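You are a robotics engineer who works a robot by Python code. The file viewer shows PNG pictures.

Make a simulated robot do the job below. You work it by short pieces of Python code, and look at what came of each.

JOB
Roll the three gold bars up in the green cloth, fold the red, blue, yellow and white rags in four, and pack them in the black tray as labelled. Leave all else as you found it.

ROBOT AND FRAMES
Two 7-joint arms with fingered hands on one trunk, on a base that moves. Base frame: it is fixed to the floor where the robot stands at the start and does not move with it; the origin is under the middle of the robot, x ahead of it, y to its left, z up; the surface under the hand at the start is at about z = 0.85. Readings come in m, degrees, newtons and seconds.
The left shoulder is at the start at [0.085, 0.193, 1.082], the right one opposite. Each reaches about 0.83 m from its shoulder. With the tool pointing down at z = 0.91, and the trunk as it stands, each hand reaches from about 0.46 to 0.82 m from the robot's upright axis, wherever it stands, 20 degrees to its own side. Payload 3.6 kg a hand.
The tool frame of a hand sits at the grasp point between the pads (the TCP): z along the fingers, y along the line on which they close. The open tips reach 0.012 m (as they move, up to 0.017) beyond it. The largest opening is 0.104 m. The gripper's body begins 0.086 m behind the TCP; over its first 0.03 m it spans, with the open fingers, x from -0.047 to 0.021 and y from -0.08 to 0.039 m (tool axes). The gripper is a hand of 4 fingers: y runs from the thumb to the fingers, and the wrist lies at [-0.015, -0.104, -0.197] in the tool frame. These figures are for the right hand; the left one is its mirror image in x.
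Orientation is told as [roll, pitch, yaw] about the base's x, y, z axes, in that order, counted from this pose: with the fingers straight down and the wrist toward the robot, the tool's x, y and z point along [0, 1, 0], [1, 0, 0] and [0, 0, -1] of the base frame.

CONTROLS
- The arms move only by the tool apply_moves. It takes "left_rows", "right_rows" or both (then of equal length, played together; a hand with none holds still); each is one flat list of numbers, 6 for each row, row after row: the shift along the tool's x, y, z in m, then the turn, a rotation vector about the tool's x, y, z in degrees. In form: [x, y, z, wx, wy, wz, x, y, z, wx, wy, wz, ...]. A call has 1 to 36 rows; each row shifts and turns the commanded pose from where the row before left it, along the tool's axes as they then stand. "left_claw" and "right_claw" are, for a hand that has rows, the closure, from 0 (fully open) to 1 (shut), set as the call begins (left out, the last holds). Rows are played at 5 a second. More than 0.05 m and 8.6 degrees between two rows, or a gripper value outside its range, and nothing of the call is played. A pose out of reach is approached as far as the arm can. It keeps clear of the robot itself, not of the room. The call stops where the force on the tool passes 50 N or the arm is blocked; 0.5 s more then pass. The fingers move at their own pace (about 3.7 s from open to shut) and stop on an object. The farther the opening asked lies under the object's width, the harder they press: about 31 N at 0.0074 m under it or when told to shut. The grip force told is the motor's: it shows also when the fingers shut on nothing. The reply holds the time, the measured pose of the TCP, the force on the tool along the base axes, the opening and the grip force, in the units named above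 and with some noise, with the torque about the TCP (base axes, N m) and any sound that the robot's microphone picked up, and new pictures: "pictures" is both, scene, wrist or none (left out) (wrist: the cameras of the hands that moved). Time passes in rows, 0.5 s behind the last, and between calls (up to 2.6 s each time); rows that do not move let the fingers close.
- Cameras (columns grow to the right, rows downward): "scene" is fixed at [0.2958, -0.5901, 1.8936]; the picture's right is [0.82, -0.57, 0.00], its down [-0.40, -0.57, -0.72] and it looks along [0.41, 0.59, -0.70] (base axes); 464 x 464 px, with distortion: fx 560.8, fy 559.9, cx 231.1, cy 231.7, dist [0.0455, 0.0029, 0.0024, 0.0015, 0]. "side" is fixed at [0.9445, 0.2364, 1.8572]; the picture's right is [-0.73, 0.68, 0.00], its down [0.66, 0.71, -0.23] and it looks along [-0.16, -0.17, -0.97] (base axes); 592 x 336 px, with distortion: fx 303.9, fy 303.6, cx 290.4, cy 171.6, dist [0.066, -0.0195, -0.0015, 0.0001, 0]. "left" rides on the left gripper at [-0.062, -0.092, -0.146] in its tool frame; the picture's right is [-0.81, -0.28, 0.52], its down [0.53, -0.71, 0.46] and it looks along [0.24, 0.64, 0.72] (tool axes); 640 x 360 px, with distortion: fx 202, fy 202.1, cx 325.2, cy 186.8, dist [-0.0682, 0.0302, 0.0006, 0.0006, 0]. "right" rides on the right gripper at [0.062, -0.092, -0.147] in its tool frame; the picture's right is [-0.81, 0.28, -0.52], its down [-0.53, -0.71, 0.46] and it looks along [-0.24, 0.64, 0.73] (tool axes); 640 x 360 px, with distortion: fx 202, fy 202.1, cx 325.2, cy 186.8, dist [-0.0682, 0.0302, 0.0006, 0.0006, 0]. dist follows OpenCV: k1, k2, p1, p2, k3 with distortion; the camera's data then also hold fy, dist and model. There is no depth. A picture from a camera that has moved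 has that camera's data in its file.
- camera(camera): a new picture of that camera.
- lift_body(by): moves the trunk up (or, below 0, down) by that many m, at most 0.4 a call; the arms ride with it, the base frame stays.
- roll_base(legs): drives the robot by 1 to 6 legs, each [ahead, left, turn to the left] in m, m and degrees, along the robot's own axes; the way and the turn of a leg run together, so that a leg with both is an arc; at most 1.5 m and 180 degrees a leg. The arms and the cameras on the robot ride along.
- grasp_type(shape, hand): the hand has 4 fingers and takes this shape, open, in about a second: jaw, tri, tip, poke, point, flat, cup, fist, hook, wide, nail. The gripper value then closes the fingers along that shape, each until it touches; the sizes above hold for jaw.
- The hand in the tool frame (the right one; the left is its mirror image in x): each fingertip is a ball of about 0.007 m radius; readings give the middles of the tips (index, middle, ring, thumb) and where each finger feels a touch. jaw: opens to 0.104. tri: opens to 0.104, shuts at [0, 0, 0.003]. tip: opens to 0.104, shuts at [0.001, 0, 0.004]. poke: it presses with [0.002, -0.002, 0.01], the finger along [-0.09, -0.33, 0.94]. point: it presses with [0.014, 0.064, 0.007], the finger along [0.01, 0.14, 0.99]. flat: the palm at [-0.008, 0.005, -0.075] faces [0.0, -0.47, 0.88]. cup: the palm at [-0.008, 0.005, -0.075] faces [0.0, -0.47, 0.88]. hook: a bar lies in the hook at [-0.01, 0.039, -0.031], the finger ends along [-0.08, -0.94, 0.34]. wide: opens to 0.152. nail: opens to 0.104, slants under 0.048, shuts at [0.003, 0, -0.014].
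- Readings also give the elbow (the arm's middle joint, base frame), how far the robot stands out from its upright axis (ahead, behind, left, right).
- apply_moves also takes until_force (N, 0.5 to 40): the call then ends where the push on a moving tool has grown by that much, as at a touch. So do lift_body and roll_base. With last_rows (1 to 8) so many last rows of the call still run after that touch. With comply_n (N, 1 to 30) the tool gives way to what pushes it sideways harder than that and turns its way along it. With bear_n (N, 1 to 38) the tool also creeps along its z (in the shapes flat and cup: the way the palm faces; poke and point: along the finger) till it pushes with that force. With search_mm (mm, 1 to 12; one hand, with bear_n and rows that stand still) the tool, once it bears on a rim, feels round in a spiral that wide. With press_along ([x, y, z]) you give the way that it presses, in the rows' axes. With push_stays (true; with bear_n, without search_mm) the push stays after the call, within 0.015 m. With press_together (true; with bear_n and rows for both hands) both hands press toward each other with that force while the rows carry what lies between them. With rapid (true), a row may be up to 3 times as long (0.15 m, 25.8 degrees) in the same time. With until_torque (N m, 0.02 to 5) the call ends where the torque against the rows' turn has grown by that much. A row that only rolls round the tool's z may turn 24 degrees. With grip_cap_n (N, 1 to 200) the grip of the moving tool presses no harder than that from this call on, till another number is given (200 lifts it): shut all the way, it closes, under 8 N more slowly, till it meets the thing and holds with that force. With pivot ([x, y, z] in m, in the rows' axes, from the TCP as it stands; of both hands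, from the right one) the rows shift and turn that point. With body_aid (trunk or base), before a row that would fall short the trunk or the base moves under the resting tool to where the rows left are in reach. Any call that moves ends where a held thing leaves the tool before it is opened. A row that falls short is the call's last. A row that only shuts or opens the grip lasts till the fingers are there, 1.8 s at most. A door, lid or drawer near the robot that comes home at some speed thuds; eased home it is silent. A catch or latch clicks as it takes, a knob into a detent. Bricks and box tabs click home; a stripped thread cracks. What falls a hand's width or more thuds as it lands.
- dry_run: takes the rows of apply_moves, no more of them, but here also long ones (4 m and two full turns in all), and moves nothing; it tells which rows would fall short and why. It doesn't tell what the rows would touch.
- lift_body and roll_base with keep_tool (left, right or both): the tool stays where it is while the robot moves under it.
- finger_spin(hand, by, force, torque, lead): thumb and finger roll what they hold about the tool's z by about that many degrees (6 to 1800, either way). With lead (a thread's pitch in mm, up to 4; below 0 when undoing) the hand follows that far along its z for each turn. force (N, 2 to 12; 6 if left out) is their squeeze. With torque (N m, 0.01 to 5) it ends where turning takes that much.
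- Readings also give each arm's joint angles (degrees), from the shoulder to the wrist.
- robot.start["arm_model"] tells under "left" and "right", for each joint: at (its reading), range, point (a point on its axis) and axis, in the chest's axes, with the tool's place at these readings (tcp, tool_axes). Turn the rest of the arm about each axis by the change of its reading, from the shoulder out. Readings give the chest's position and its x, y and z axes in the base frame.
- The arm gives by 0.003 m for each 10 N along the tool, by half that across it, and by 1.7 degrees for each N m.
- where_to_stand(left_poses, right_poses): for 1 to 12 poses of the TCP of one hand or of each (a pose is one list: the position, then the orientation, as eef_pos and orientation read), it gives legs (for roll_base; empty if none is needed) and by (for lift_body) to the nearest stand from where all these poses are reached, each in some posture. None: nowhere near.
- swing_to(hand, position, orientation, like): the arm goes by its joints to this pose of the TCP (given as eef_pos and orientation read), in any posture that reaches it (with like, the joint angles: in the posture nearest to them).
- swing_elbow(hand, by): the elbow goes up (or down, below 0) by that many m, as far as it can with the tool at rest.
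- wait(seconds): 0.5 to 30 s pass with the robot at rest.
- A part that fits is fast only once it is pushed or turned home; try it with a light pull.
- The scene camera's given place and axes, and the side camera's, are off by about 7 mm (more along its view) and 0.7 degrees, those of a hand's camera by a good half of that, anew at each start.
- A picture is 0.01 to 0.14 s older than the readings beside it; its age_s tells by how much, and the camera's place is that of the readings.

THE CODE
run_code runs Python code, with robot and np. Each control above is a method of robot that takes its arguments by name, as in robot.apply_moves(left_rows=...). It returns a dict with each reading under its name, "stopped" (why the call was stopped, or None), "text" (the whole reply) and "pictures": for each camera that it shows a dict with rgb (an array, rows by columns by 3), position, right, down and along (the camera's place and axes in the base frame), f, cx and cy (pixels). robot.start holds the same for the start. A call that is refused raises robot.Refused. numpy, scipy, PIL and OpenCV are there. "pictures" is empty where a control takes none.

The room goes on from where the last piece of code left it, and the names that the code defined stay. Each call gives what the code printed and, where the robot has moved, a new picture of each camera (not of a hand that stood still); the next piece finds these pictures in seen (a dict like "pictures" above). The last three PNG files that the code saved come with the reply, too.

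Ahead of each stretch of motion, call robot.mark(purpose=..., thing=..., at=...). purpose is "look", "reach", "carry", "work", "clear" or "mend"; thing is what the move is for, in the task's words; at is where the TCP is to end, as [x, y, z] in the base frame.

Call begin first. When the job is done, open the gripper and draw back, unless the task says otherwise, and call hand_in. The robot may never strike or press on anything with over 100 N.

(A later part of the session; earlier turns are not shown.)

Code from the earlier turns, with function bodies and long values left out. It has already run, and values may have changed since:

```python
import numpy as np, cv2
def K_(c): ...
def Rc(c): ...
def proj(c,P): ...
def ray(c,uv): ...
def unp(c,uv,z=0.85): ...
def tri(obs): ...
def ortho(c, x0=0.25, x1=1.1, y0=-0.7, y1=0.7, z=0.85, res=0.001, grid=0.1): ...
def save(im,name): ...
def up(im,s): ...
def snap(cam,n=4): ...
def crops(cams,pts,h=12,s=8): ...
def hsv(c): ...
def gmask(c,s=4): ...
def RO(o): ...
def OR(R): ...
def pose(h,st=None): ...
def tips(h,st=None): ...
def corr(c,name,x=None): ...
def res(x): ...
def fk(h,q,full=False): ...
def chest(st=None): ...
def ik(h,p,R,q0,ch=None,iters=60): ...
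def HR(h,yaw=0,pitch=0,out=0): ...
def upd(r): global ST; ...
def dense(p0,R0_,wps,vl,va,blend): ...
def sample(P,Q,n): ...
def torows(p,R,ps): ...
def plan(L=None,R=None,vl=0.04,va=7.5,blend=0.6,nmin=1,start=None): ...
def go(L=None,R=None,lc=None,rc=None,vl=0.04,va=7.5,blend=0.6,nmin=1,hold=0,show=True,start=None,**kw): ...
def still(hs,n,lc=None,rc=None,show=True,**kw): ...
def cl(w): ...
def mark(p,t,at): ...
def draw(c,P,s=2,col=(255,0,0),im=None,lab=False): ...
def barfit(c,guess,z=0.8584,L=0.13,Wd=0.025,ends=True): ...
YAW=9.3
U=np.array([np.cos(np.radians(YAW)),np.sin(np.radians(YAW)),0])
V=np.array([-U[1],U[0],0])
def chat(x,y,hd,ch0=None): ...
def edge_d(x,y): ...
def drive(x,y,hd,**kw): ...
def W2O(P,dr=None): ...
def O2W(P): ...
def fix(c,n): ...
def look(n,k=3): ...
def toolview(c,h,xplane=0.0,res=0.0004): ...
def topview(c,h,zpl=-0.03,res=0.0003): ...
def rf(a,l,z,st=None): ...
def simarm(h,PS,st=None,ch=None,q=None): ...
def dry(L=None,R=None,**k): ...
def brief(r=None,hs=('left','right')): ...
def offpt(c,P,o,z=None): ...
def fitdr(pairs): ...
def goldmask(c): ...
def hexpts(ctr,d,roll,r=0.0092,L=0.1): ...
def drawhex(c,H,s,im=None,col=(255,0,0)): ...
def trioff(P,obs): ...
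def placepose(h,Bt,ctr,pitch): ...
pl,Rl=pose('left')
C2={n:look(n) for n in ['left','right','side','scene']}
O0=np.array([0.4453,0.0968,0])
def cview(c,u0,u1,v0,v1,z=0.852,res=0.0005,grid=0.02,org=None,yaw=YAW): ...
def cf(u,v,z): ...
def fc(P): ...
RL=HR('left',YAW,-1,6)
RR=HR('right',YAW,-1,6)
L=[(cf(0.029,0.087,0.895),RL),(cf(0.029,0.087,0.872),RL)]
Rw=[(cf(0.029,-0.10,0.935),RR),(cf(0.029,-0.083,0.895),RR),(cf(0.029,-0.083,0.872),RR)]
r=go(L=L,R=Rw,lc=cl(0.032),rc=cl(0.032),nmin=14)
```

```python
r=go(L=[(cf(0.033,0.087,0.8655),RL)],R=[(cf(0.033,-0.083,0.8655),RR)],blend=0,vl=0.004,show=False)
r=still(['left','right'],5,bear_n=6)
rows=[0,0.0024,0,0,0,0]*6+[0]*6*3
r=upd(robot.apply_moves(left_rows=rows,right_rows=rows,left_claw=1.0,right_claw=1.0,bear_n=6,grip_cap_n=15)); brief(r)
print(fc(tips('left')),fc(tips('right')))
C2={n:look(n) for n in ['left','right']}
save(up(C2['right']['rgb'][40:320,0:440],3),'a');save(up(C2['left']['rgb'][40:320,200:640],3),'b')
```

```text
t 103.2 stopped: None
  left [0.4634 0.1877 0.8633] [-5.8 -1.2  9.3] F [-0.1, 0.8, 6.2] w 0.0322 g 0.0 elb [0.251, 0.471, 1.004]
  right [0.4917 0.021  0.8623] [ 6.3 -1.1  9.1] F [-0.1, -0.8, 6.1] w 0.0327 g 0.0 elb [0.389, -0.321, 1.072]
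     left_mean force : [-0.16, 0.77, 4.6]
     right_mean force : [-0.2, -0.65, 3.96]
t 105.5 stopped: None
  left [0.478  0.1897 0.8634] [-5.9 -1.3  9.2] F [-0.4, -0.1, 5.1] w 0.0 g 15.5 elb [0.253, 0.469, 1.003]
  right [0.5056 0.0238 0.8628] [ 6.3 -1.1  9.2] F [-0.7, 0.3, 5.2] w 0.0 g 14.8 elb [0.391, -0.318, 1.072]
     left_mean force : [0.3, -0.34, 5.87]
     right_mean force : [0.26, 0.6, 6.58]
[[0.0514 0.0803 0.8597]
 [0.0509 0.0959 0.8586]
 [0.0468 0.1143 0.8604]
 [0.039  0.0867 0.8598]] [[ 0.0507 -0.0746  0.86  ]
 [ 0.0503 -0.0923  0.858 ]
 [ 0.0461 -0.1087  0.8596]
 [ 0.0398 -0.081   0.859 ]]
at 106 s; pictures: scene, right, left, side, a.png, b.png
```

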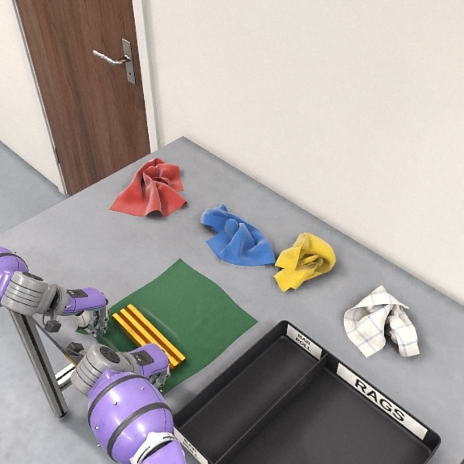

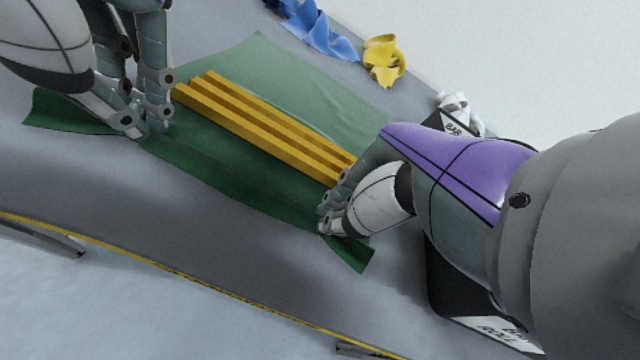

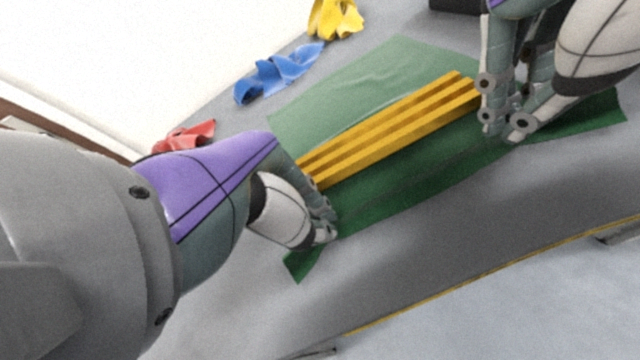

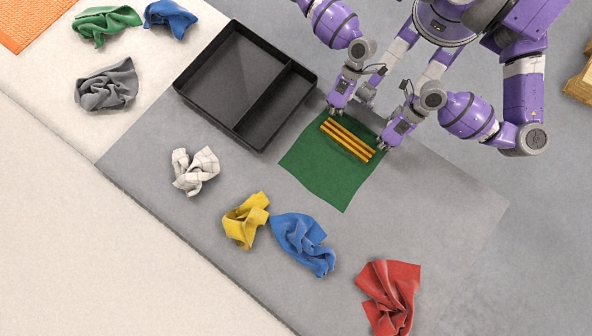

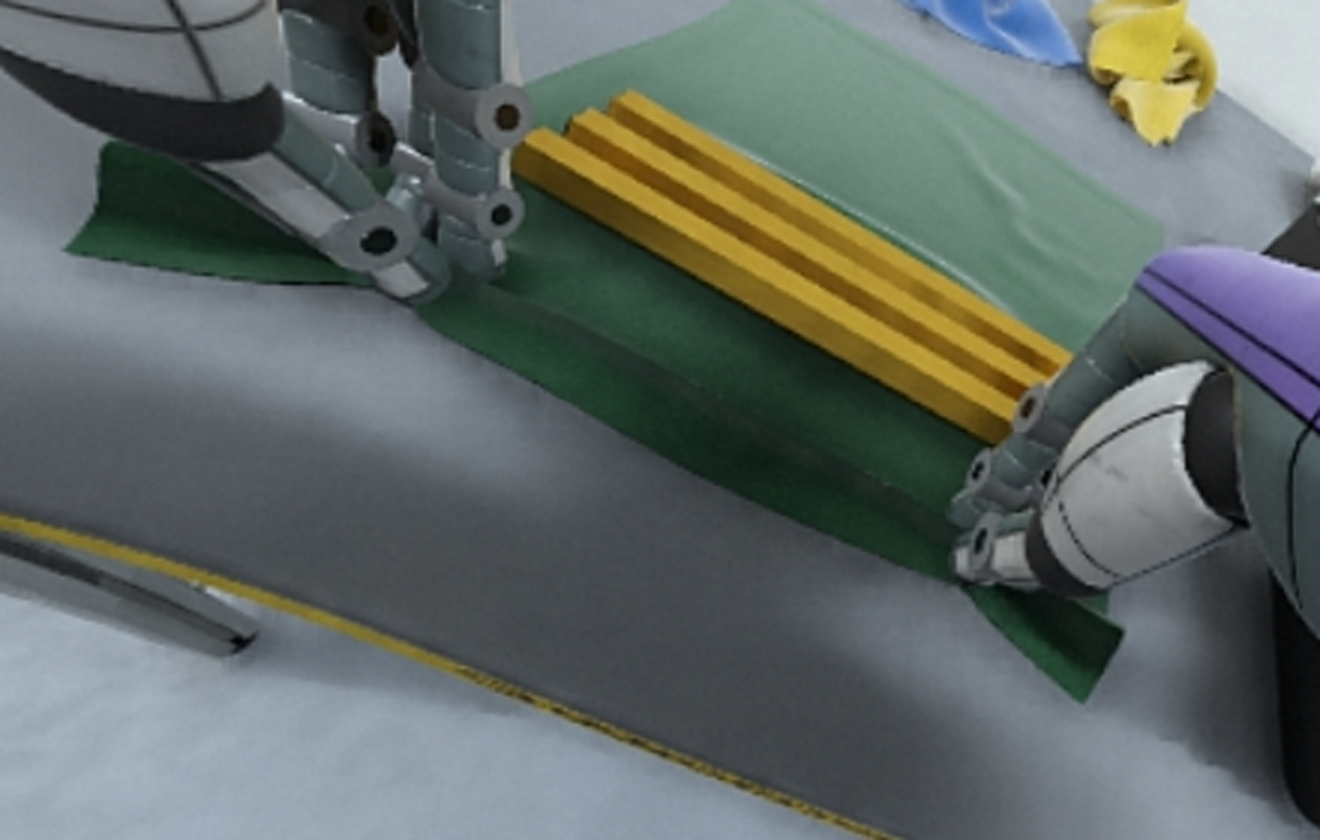

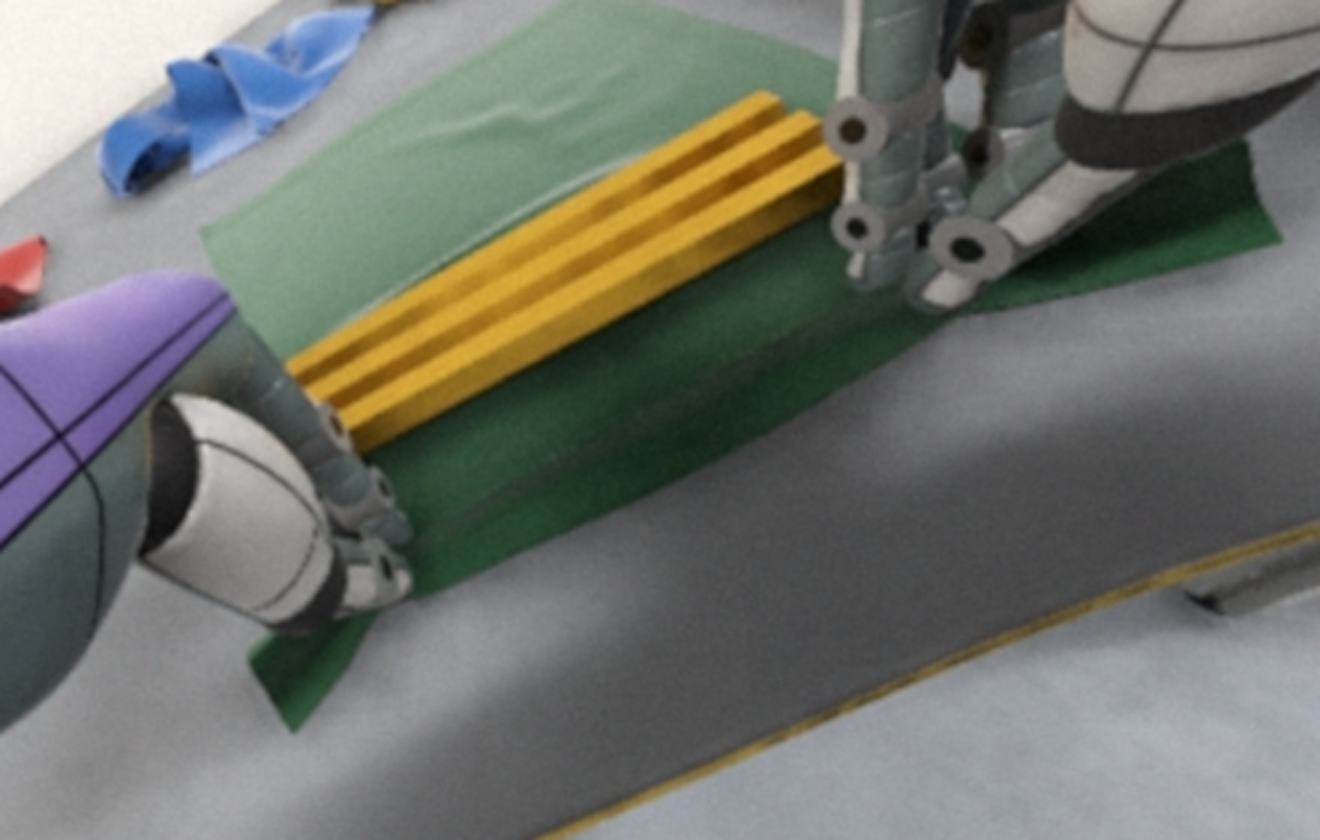

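```python
mark('work','green cloth over the gold bars',cf(0.13,0.087,0.888))
def both(u,z,pitch=0,v=0.085,out=6,sl=1.0,v0=0.002):
    return (cf(u,v0+v,z),HR('left',YAW,pitch,out),sl),(cf(u,v0-v,z),HR('right',YAW,pitch,out),sl)
def LR(*ws): return [w[0] for w in ws],[w[1] for w in ws]
L,Rw=LR(both(0.050,0.878,2),both(0.064,0.897,8))
r=go(L=L,R=Rw,vl=0.012,blend=0.4)
C2={n:look(n) for n in ['left','right']}
save(up(C2['right']['rgb'][40:320,0:440],3),'a');save(up(C2['left']['rgb'][40:320,200:640],3),'b')
```

```text
t 107.3 stopped: None
  left [0.4942 0.1932 0.8942] [-6.1  8.1  9.7] F [0.5, -1.5, -0.1] w 0.0 g 14.3 elb [0.274, 0.457, 1.024]
  right [0.522  0.025  0.8942] [5.9 8.4 9.6] F [-0.4, 1.6, -0.1] w 0.0 g 15.2 elb [0.399, -0.306, 1.093]
at 108 s; pictures: scene, right, left, side, a.png, b.png
```

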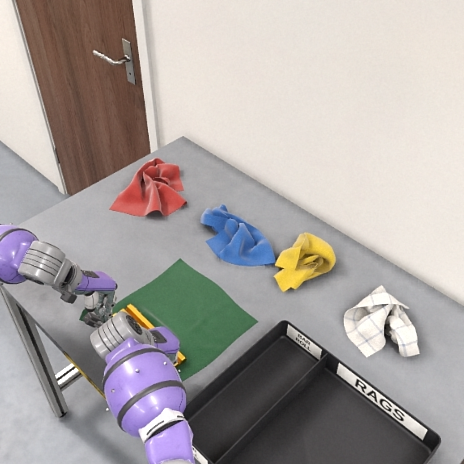

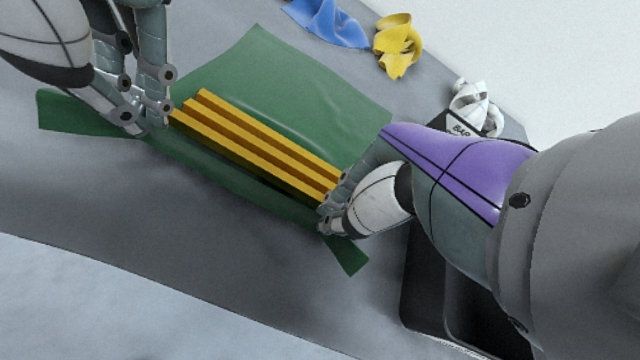

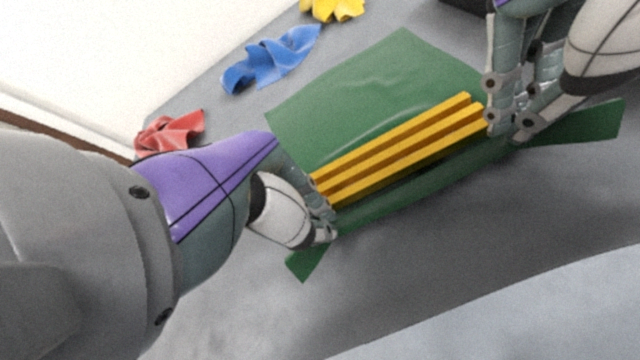

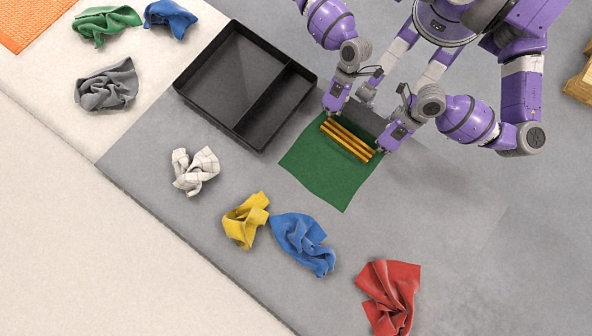

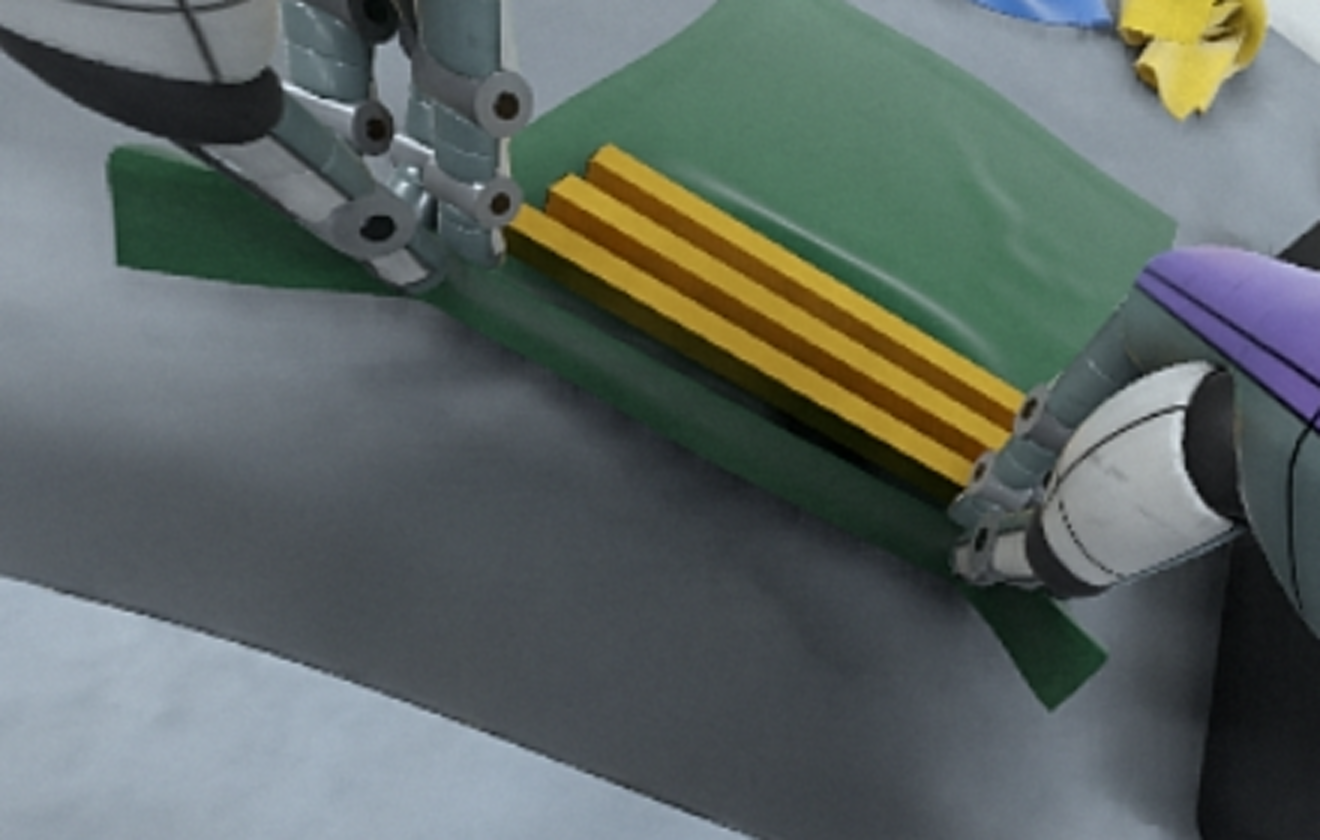

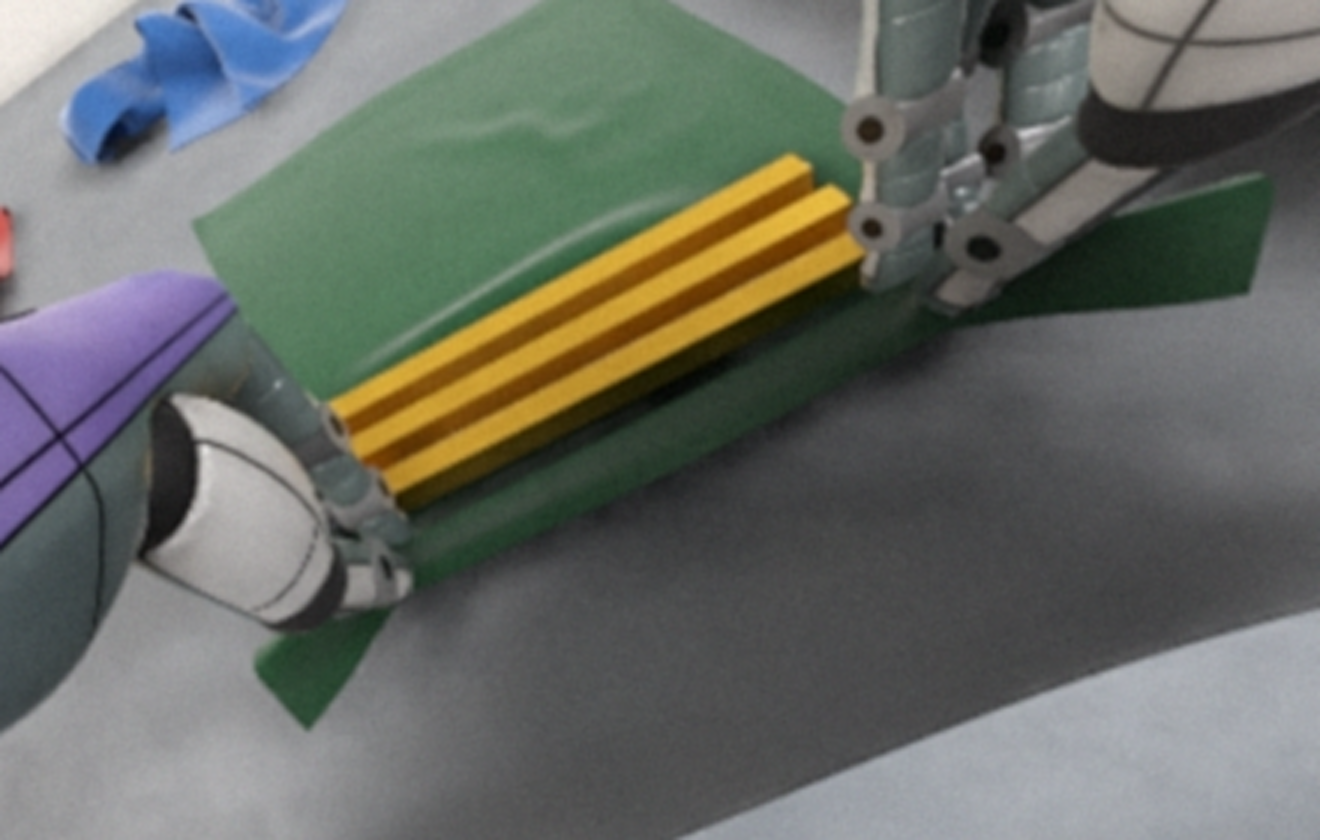

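```python
L,Rw=LR(both(0.085,0.902,18,v=0.084),both(0.110,0.897,30,v=0.084),both(0.135,0.887,42,v=0.084))
dry(L=L,R=Rw,vl=0.012,va=5)
r=go(L=L,R=Rw,vl=0.012,va=5,blend=0.4)
C2={n:look(n) for n in ['left','right','side']}
save(up(C2['right']['rgb'][40:320,0:440],3),'a');save(up(C2['left']['rgb'][40:320,200:640],3),'b'); save(cview(C2['side'],-0.04,0.36,-0.2,0.2,res=0.0005),'c')
print(fc(tips('left')),fc(tips('right')))
```

```text
10 rows: every row is in reach
   left lowest elbow [0.275 0.457 1.024] end q [ 115.   19.  -68.   61.   80. -103.   43.] max err 0.0
   right lowest elbow [ 0.44  -0.188  1.089] end q [124.  23. -87.  62.  96. -93.  44.] max err 0.0
t 111.6 stopped: None
  left [0.5651 0.2031 0.8874] [-5.8 41.8  9.1] F [0.0, -0.3, -0.2] w 0.0 g 15.2 elb [0.349, 0.357, 1.048]
  right [0.5913 0.0372 0.8874] [ 5.6 41.7  8.8] F [-0.4, 0.0, 0.1] w 0.0 g 15.5 elb [0.44, -0.189, 1.089]
[[0.1359 0.0794 0.8813]
 [0.1348 0.0951 0.8814]
 [0.1331 0.1135 0.8856]
 [0.1268 0.0858 0.8904]] [[ 0.1353 -0.0744  0.8815]
 [ 0.1331 -0.093   0.8822]
 [ 0.1311 -0.1093  0.8863]
 [ 0.1275 -0.0823  0.8882]]
at 112 s; pictures: scene, right, left, side, a.png, b.png, c.png
```

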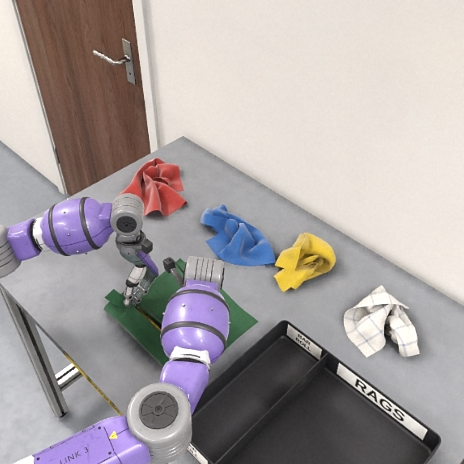

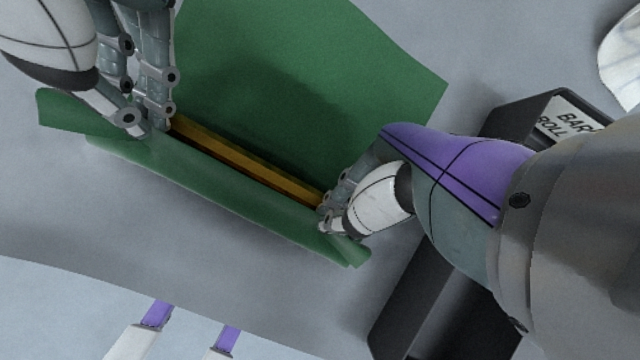

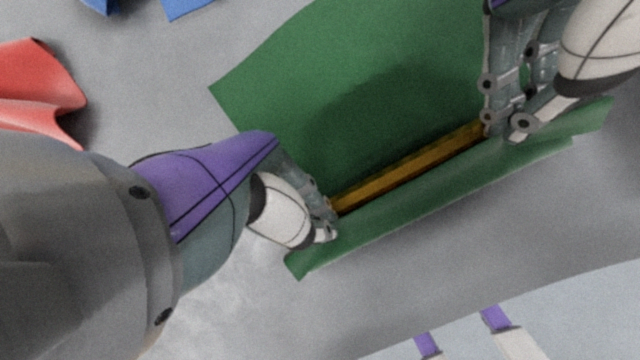

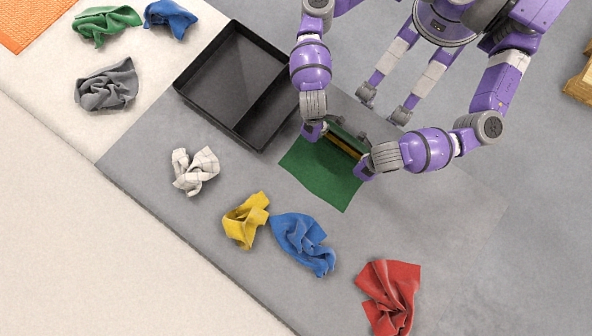

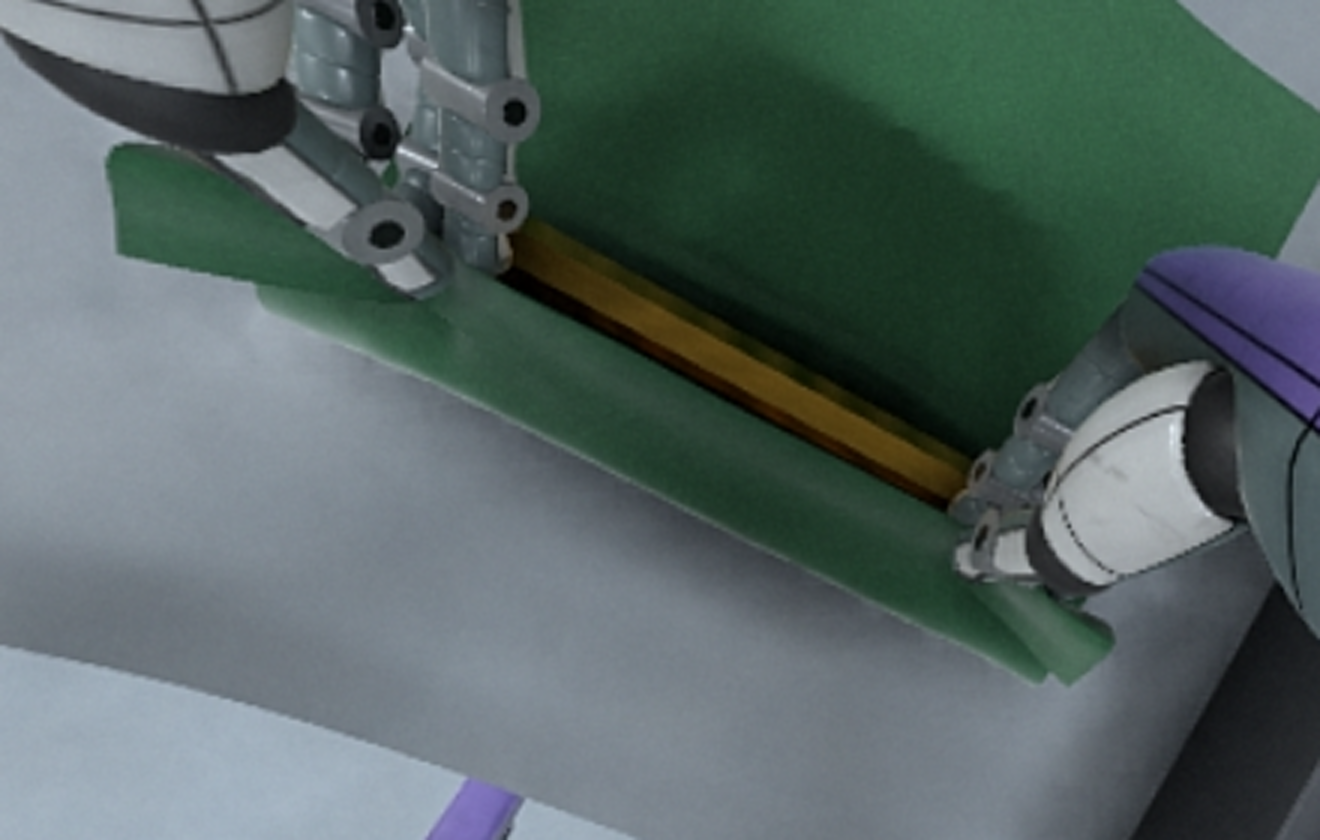

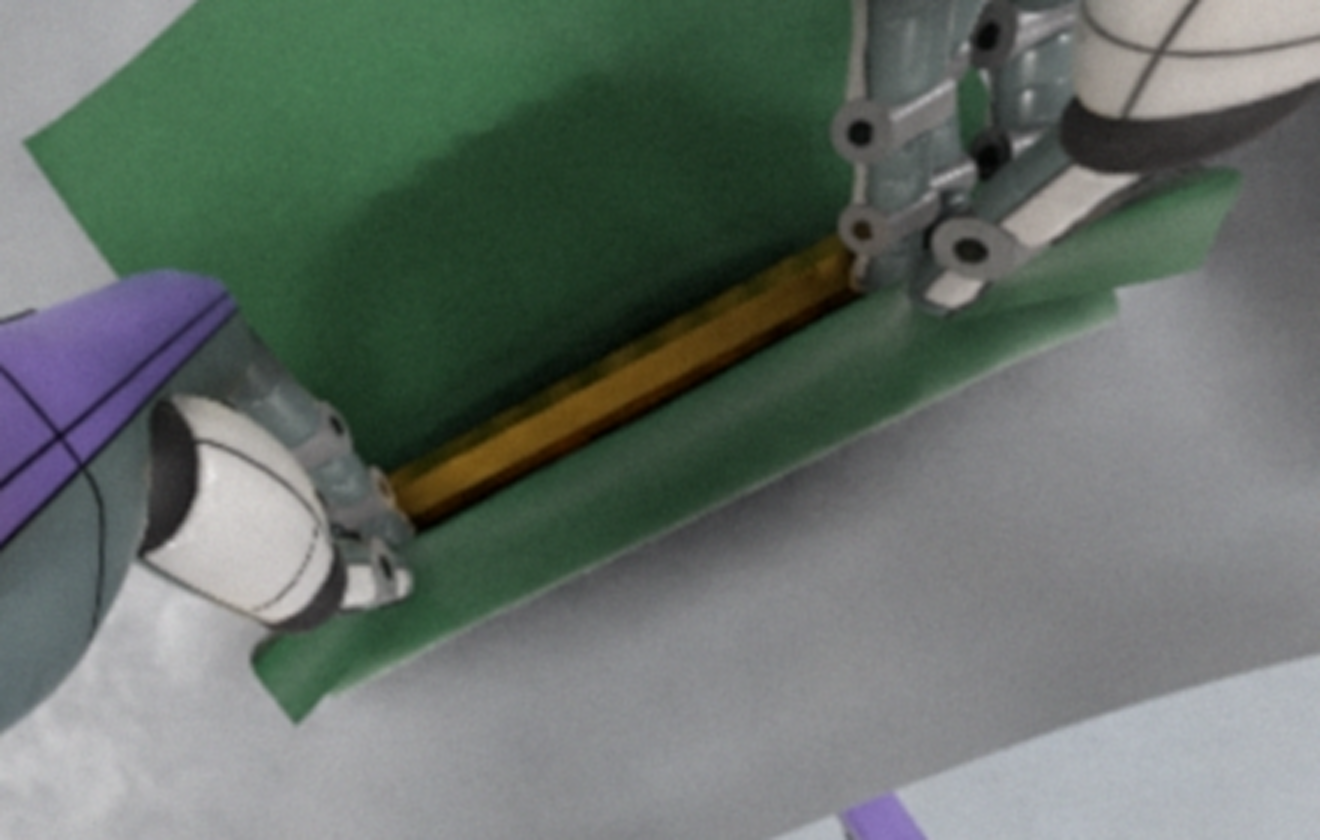

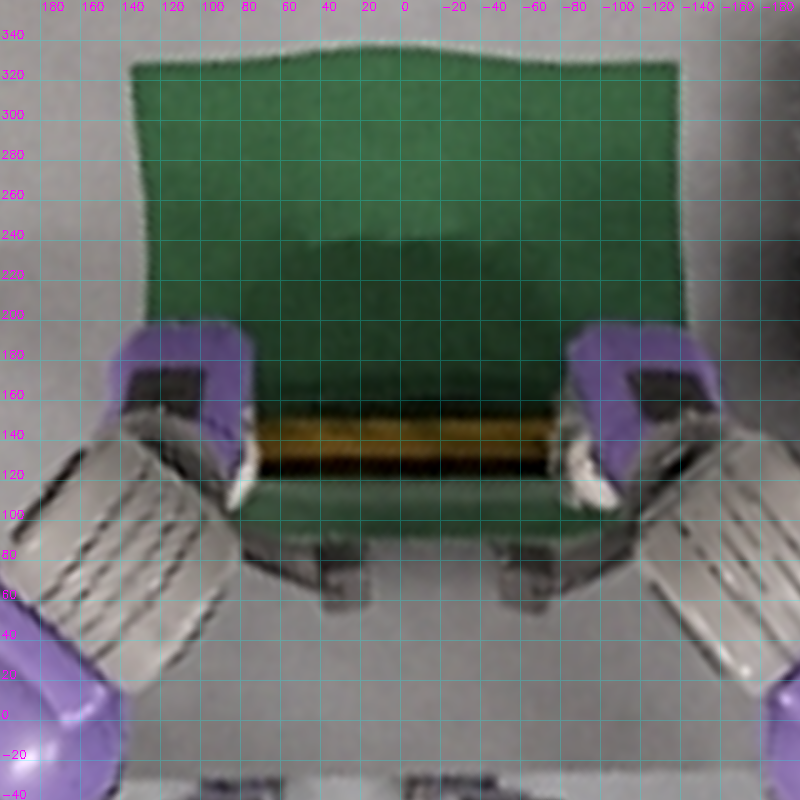

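```python
L,Rw=LR(both(0.146,0.884,42,v=0.084,sl=0.35),both(0.175,0.880,38,v=0.086),both(0.205,0.895,25,v=0.088,sl=1.5))
r=go(L=L,R=Rw,vl=0.012,va=5,blend=0.3,lc=cl(0.016),rc=cl(0.016))
C2={n:look(n) for n in ['left','right','side']}
save(up(C2['right']['rgb'][80:360,0:440],3),'a');save(up(C2['left']['rgb'][80:360,200:640],3),'b'); save(cview(C2['side'],-0.04,0.36,-0.2,0.2,res=0.0005),'c')
```

```text
t 114.1 stopped: None
  left [0.6328 0.219  0.8946] [-6.1 25.1  9.2] F [0.0, 0.1, 0.1] w 0.0175 g 0.0 elb [0.351, 0.358, 1.061]
  right [0.6619 0.0455 0.8948] [ 6.2 25.1  9.6] F [-0.2, -0.1, 0.3] w 0.0154 g 0.1 elb [0.44, -0.185, 1.098]
at 114 s; pictures: scene, right, left, side, a.png, b.png, c.png
```

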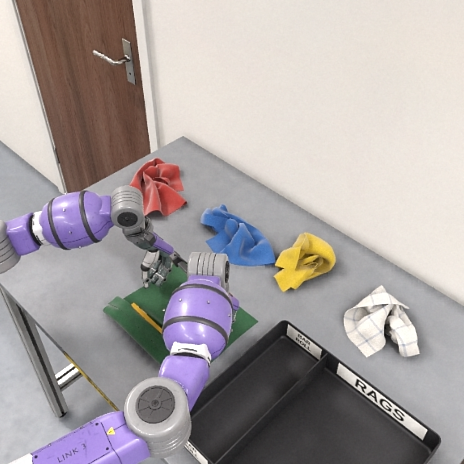

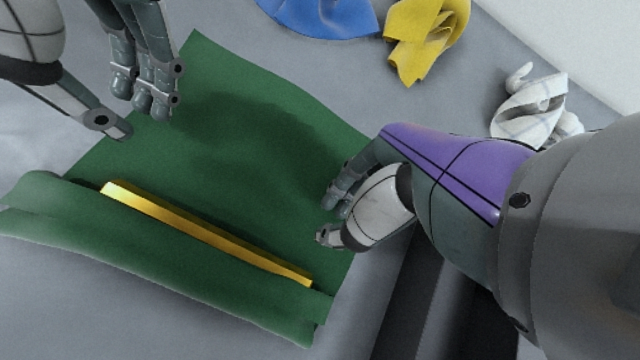

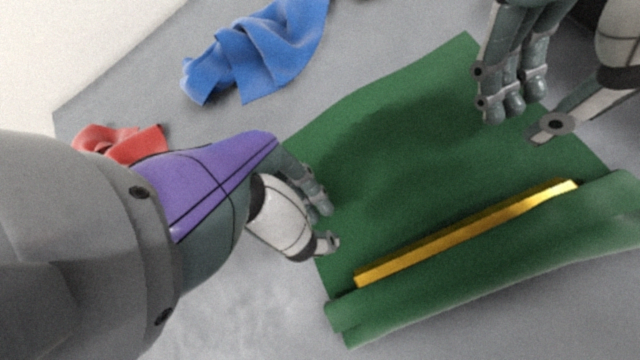

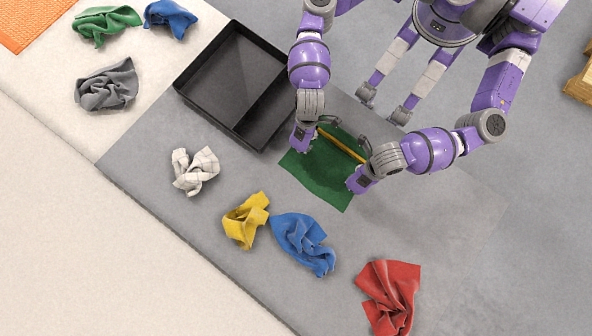

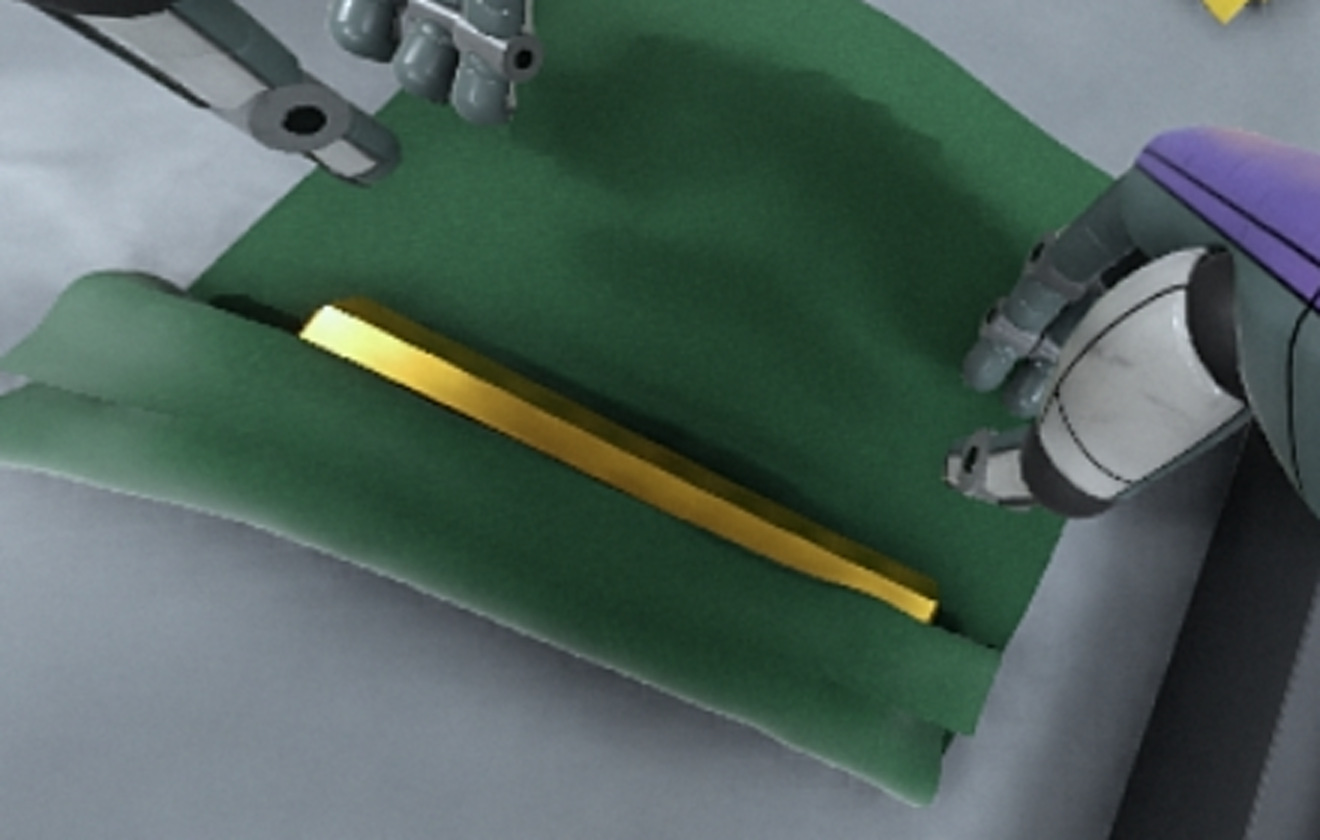

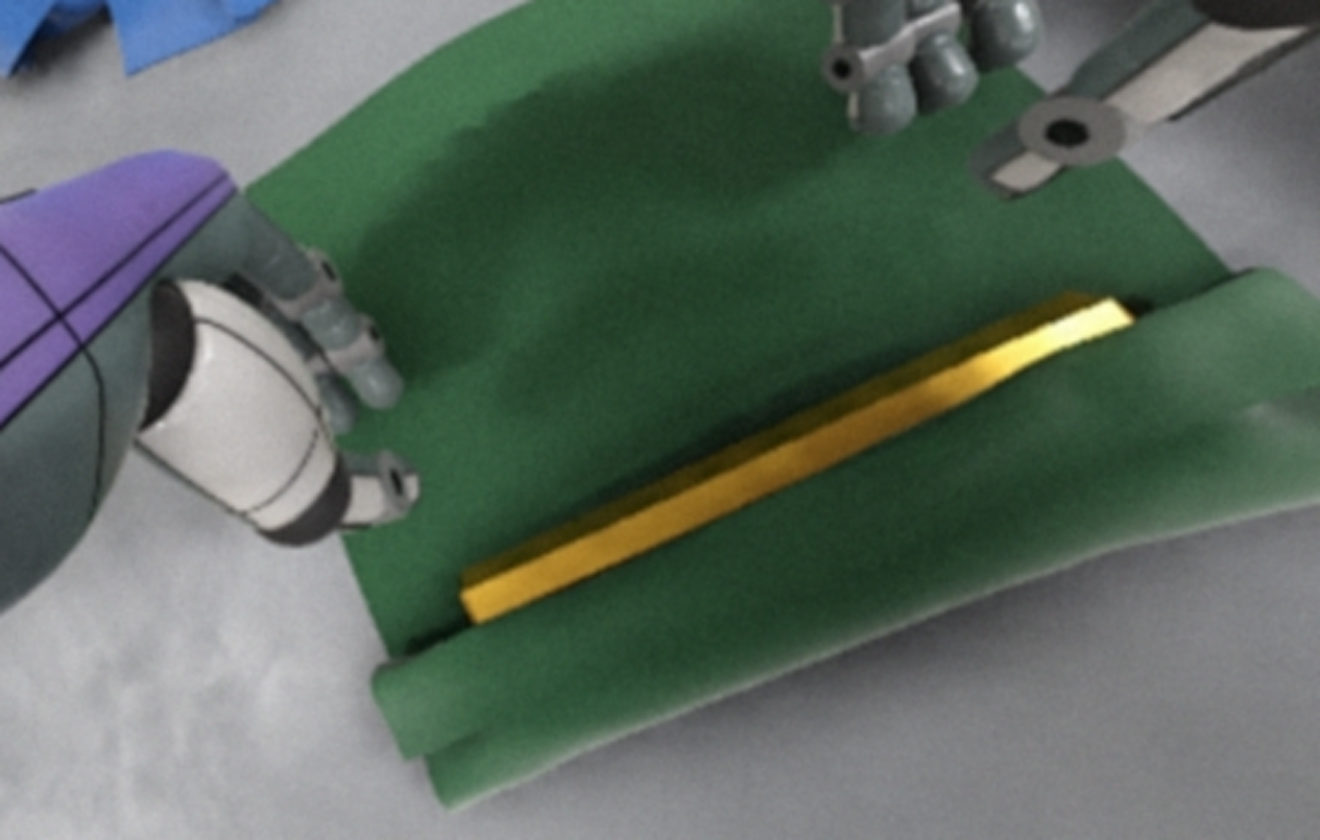

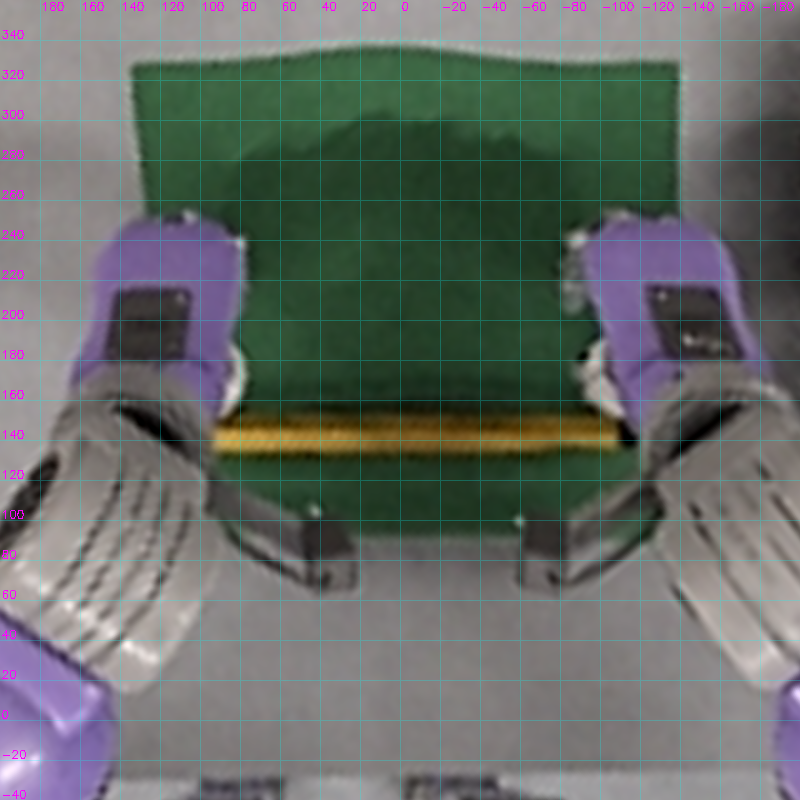

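```python
def flatpose(h,u,v,z,pitch=-20,toe=15,out=0,tip=(0.011,0.106,-0.02)):
    s=1 if h=='left' else -1
    Rm=HR(h,YAW-s*toe,pitch,out); t=np.array([s*tip[0],tip[1],tip[2]])
    return cf(u,v,z)-Rm@t,Rm
for toe in (10,18):
  for pit in (-16,-22):
    a=flatpose('left',0.115,0.06,0.878,pit,toe); b=flatpose('right',0.115,-0.058,0.878,pit,toe)
    cam=[a[0]+a[1]@[-0.062,-0.092,-0.146],b[0]+b[1]@[0.062,-0.092,-0.146]]
    print(toe,pit,fc(a[0]),'cams',fc(cam[0]),fc(cam[1]))
    dry(L=[(a[0]+[0,0,0.08],a[1]),a],R=[(b[0]+[0,0,0.08],b[1]),b])
```

```text
10 -16 [0.0182 0.0659 0.8296] cams [-0.1193  0.0272  0.9445] [-0.1193 -0.0252  0.9445]
11 rows: every row is in reach
   left lowest elbow [0.249 0.467 0.986] end q [100.  45. -89. 141.  14. -88.  84.] max err 0.0048
   right lowest elbow [ 0.399 -0.303  1.052] end q [ 118.   45. -108.  142.   17.  -84.   98.] max err 0.0075
10 -22 [0.0237 0.0649 0.8197] cams [-0.125   0.0282  0.9207] [-0.125  -0.0262  0.9207]
12 rows: right hand would fall short: row 9 (row 9: joint 4 at its end (1 is at the shoulder); short by 0.013 m and 2.0 degrees; another posture of the arm reaches the last pose; with body_aid the robot looks for a place from which the rows are in reach)
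   left lowest elbow [0.241 0.467 0.973] end q [ 97.  45. -93. 140.   2. -86.  87.] max err 0.0091
   right lowest elbow [ 0.398 -0.301  1.038] end q [ 115.   44. -113.  141.    4.  -85.  102.] max err 0.0124
18 -16 [0.0199 0.0793 0.8296] cams [-0.1216  0.0601  0.9445] [-0.1216 -0.0581  0.9445]
12 rows: right hand would fall short: row 9 (row 9: joint 4 at its end (1 is at the shoulder); short by 0.006 m and 1.0 degrees; another posture of the arm reaches the last pose; with body_aid the robot looks for a place from which the rows are in reach)
   left lowest elbow [0.212 0.492 0.988] end q [ 96.  53. -84. 141.  17. -75.  75.] max err 0.0059
   right lowest elbow [ 0.37  -0.344  1.044] end q [ 114.   54. -104.  142.   16.  -71.   87.] max err 0.0083
18 -22 [0.0253 0.0776 0.8197] cams [-0.127   0.0619  0.9207] [-0.127  -0.0599  0.9207]
12 rows: left hand would fall short: row 9 (row 9: joint 4 at its end (1 is at the shoulder); short by 0.008 m and 1.0 degrees; another posture of the arm reaches the last pose; with body_aid the robot looks for a place from which the rows are in reach)
right hand would fall short: row 9 (row 9: joint 4 at its end (1 is at the shoulder); short by 0.013 m and 2.0 degrees; another posture of the arm reaches the last pose; with body_aid the robot looks for a place from which the rows are in reach)
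   left lowest elbow [0.204 0.494 0.98 ] end q [ 94.  53. -89. 141.   4. -72.  79.] max err 0.0104
   right lowest elbow [ 0.365 -0.346  1.028] end q [ 110.   54. -107.  142.    3.  -71.   91.] max err 0.0131
at 114 s; pictures: scene, side
```

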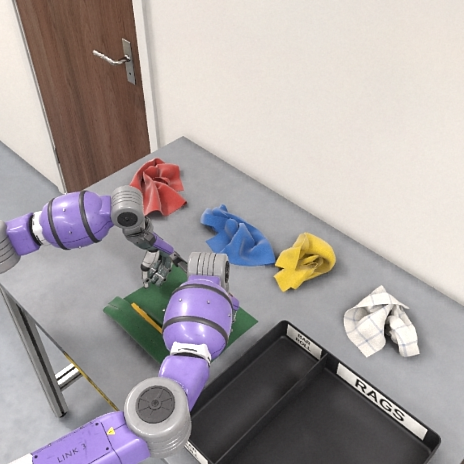

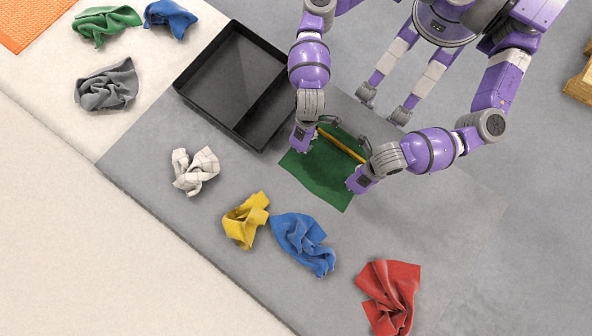

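```python
mark('reach','flap of the green cloth, to roll it',flatpose('left',0.115,0.06,0.878,-20,14)[0])
r=upd(robot.lift_body(by=0.07)); brief(r); print(r['chest position'],r['chest axes'],r['trunk travel left (down, up)'])
for toe in (14,):
  for pit in (-18,-24):
    a=flatpose('left',0.110,0.06,0.878,pit,toe); b=flatpose('right',0.110,-0.058,0.878,pit,toe)
    dry(L=[(a[0]+[0,0,0.08],a[1]),a],R=[(b[0]+[0,0,0.08],b[1]),b])
```

```text
t 115.6 stopped: None
  left [0.633  0.2195 0.9629] [-6.2 25.1  9.3] F [0.0, -0.2, 0.2] w 0.0175 g 0.2 elb [0.349, 0.314, 1.087]
  right [0.6623 0.045  0.9631] [ 6.  25.2  9.4] F [-0.1, 0.1, 0.3] w 0.0154 g 0.1 elb [0.428, -0.148, 1.099]
[0.0695, 0.0384, 1.1614] [[0.8586, 0.1473, -0.491], [-0.1691, 0.9856, 0.0], [0.4839, 0.0831, 0.8712]] [-0.384, 0.152]
12 rows: every row is in reach
   left lowest elbow [0.127 0.429 0.92 ] end q [ 50.  40. -54. 133.  -2. -73.  54.] max err 0.0002
   right lowest elbow [ 0.279 -0.33   0.953] end q [ 59.  46. -64. 134.  -2. -73.  64.] max err 0.0001
12 rows: every row is in reach
   left lowest elbow [0.108 0.428 0.914] end q [ 46.  41. -54. 131. -12. -65.  58.] max err 0.0002
   right lowest elbow [ 0.264 -0.334  0.945] end q [ 55.  46. -65. 132. -13. -67.  68.] max err 0.0002
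at 116 s; pictures: scene, right, left, side
```

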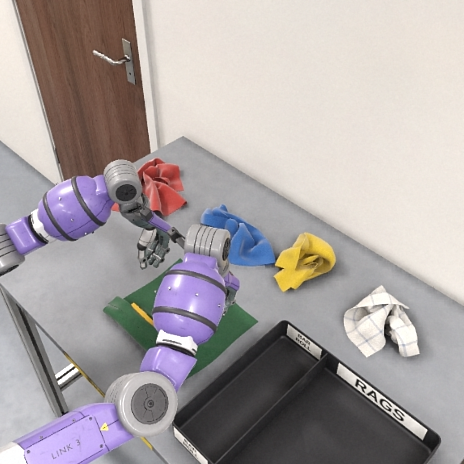

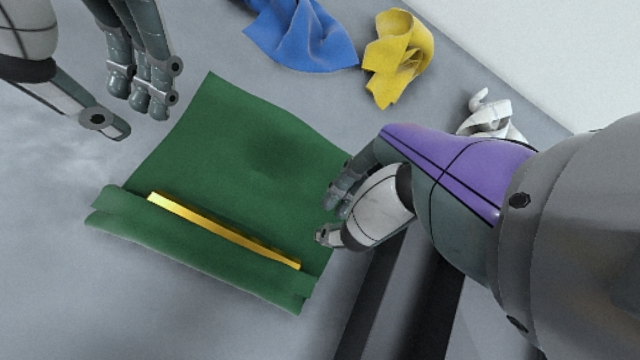

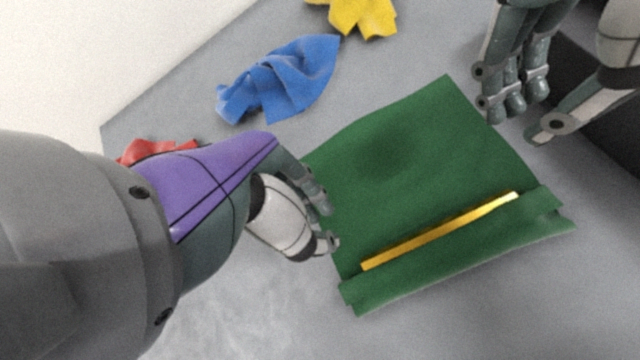

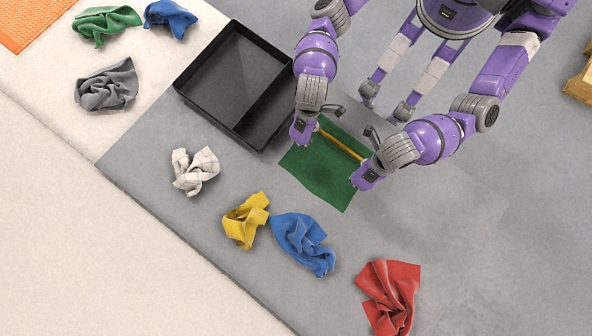

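```python
cS=look('side'); save(cview(cS,0.0,0.42,-0.62,-0.12,z=0.911,res=0.0006),'a')
TR=dict(u0=0.020,u1=0.352,v0=-0.592,v1=-0.208)
def obst(P):
    q=fc(O2W(P)); u,v,z=q
    dt=np.hypot(max(-0.033-u,0),max(z-0.851,0)) if v<0.62 else np.linalg.norm([max(-0.033-u,0),v-0.62,max(z-0.851,0)])
    dtr=np.linalg.norm([max(TR['u0']-u,u-TR['u1'],0),max(TR['v0']-v,v-TR['v1'],0),max(z-0.912,0)])
    return dt,dtr,0.70-u
def armpts(h,q,ch):
    P,Rt,ax,ps=fk(h,q,True); cp,cR=ch; ps=ps@cR.T+cp; P=cp+cR@P; Rt=cR@Rt; s=-1 if h=='left' else 1
    e,j5,w,j7=ps[3],ps[4],ps[5],ps[6]
    pts=[('elbow',e,0.056),('fore',(e+j5)/2,0.05),('fore',j5,0.055),('bulb',j5+(w-j5)*0.35,0.068),('bulb',j5+(w-j5)*0.55,0.062),('wrist',w,0.056),('j7',j7,0.042),('cam',P+Rt@[s*0.062,-0.092,-0.146],0.026),('upper',(e+ps[2])/2,0.05)]
    return pts
def clearance(h,o,ch=None):
    best=(9,)
    for i,(q,e,er,el) in enumerate(o):
        for n,p,r in armpts(h,q,ch or chest()):
            for k,d in zip(('table','tray','wall'),obst(p)):
                if d-r<best[0]: best=(round(d-r,3),n,k,i)
    return best
def dry(L=None,R=None,**k):
    rows,PS=plan(L,R,**k)
    n=len(list(PS.values())[0])
    if n>36:
        st=int(np.ceil(n/36)); rows={}
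        for h,ps in PS.items():
            q=ps[::-1][::st][::-1]; rows[h+'_rows']=torows(*pose(h),q)
    r=robot.dry_run(**rows); print(n,'rows:','\n'.join(l for l in r['text'].split('\n') if 'fingertips' not in l))
    ok='every row is in reach' in r['text']; O={}
    for h,ps in PS.items():
        o=O[h]=simarm(h,ps); el=np.array([a[3] for a in o]); i=el[:,2].argmin(); c=clearance(h,o); ok&=c[0]>0.008
        print('  ',h,'low elbow',el[i].round(3),'end q',o[-1][0].round(),'err',round(max(a[1] for a in o),4),'clear',c)
    if len(O)==2:
        m=min((round(np.linalg.norm(a[1]-b[1])-a[2]-b[2],3),a[0],b[0],i) for i in range(n) for a in armpts('left',O['left'][i][0],chest()) for b in armpts('right',O['right'][i][0],chest()))
        print('   arm to arm',m)
    return ok
upd(robot.grasp_type(shape='flat',hand='left')); r=upd(robot.grasp_type(shape='flat',hand='right')); print(r['left_fingertips'],r['right_fingertips'])
```

```text
[[-0.0111, 0.0955, -0.0242], [0.0109, 0.1047, -0.0197], [0.0324, 0.0977, -0.0233], [-0.0414, 0.0567, -0.0475]] [[0.0123, 0.0932, -0.0208], [-0.0103, 0.1019, -0.0151], [-0.0319, 0.091, -0.017], [0.0462, 0.0529, -0.046]]
at 117 s; pictures: scene, right, left, side, a.png
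```

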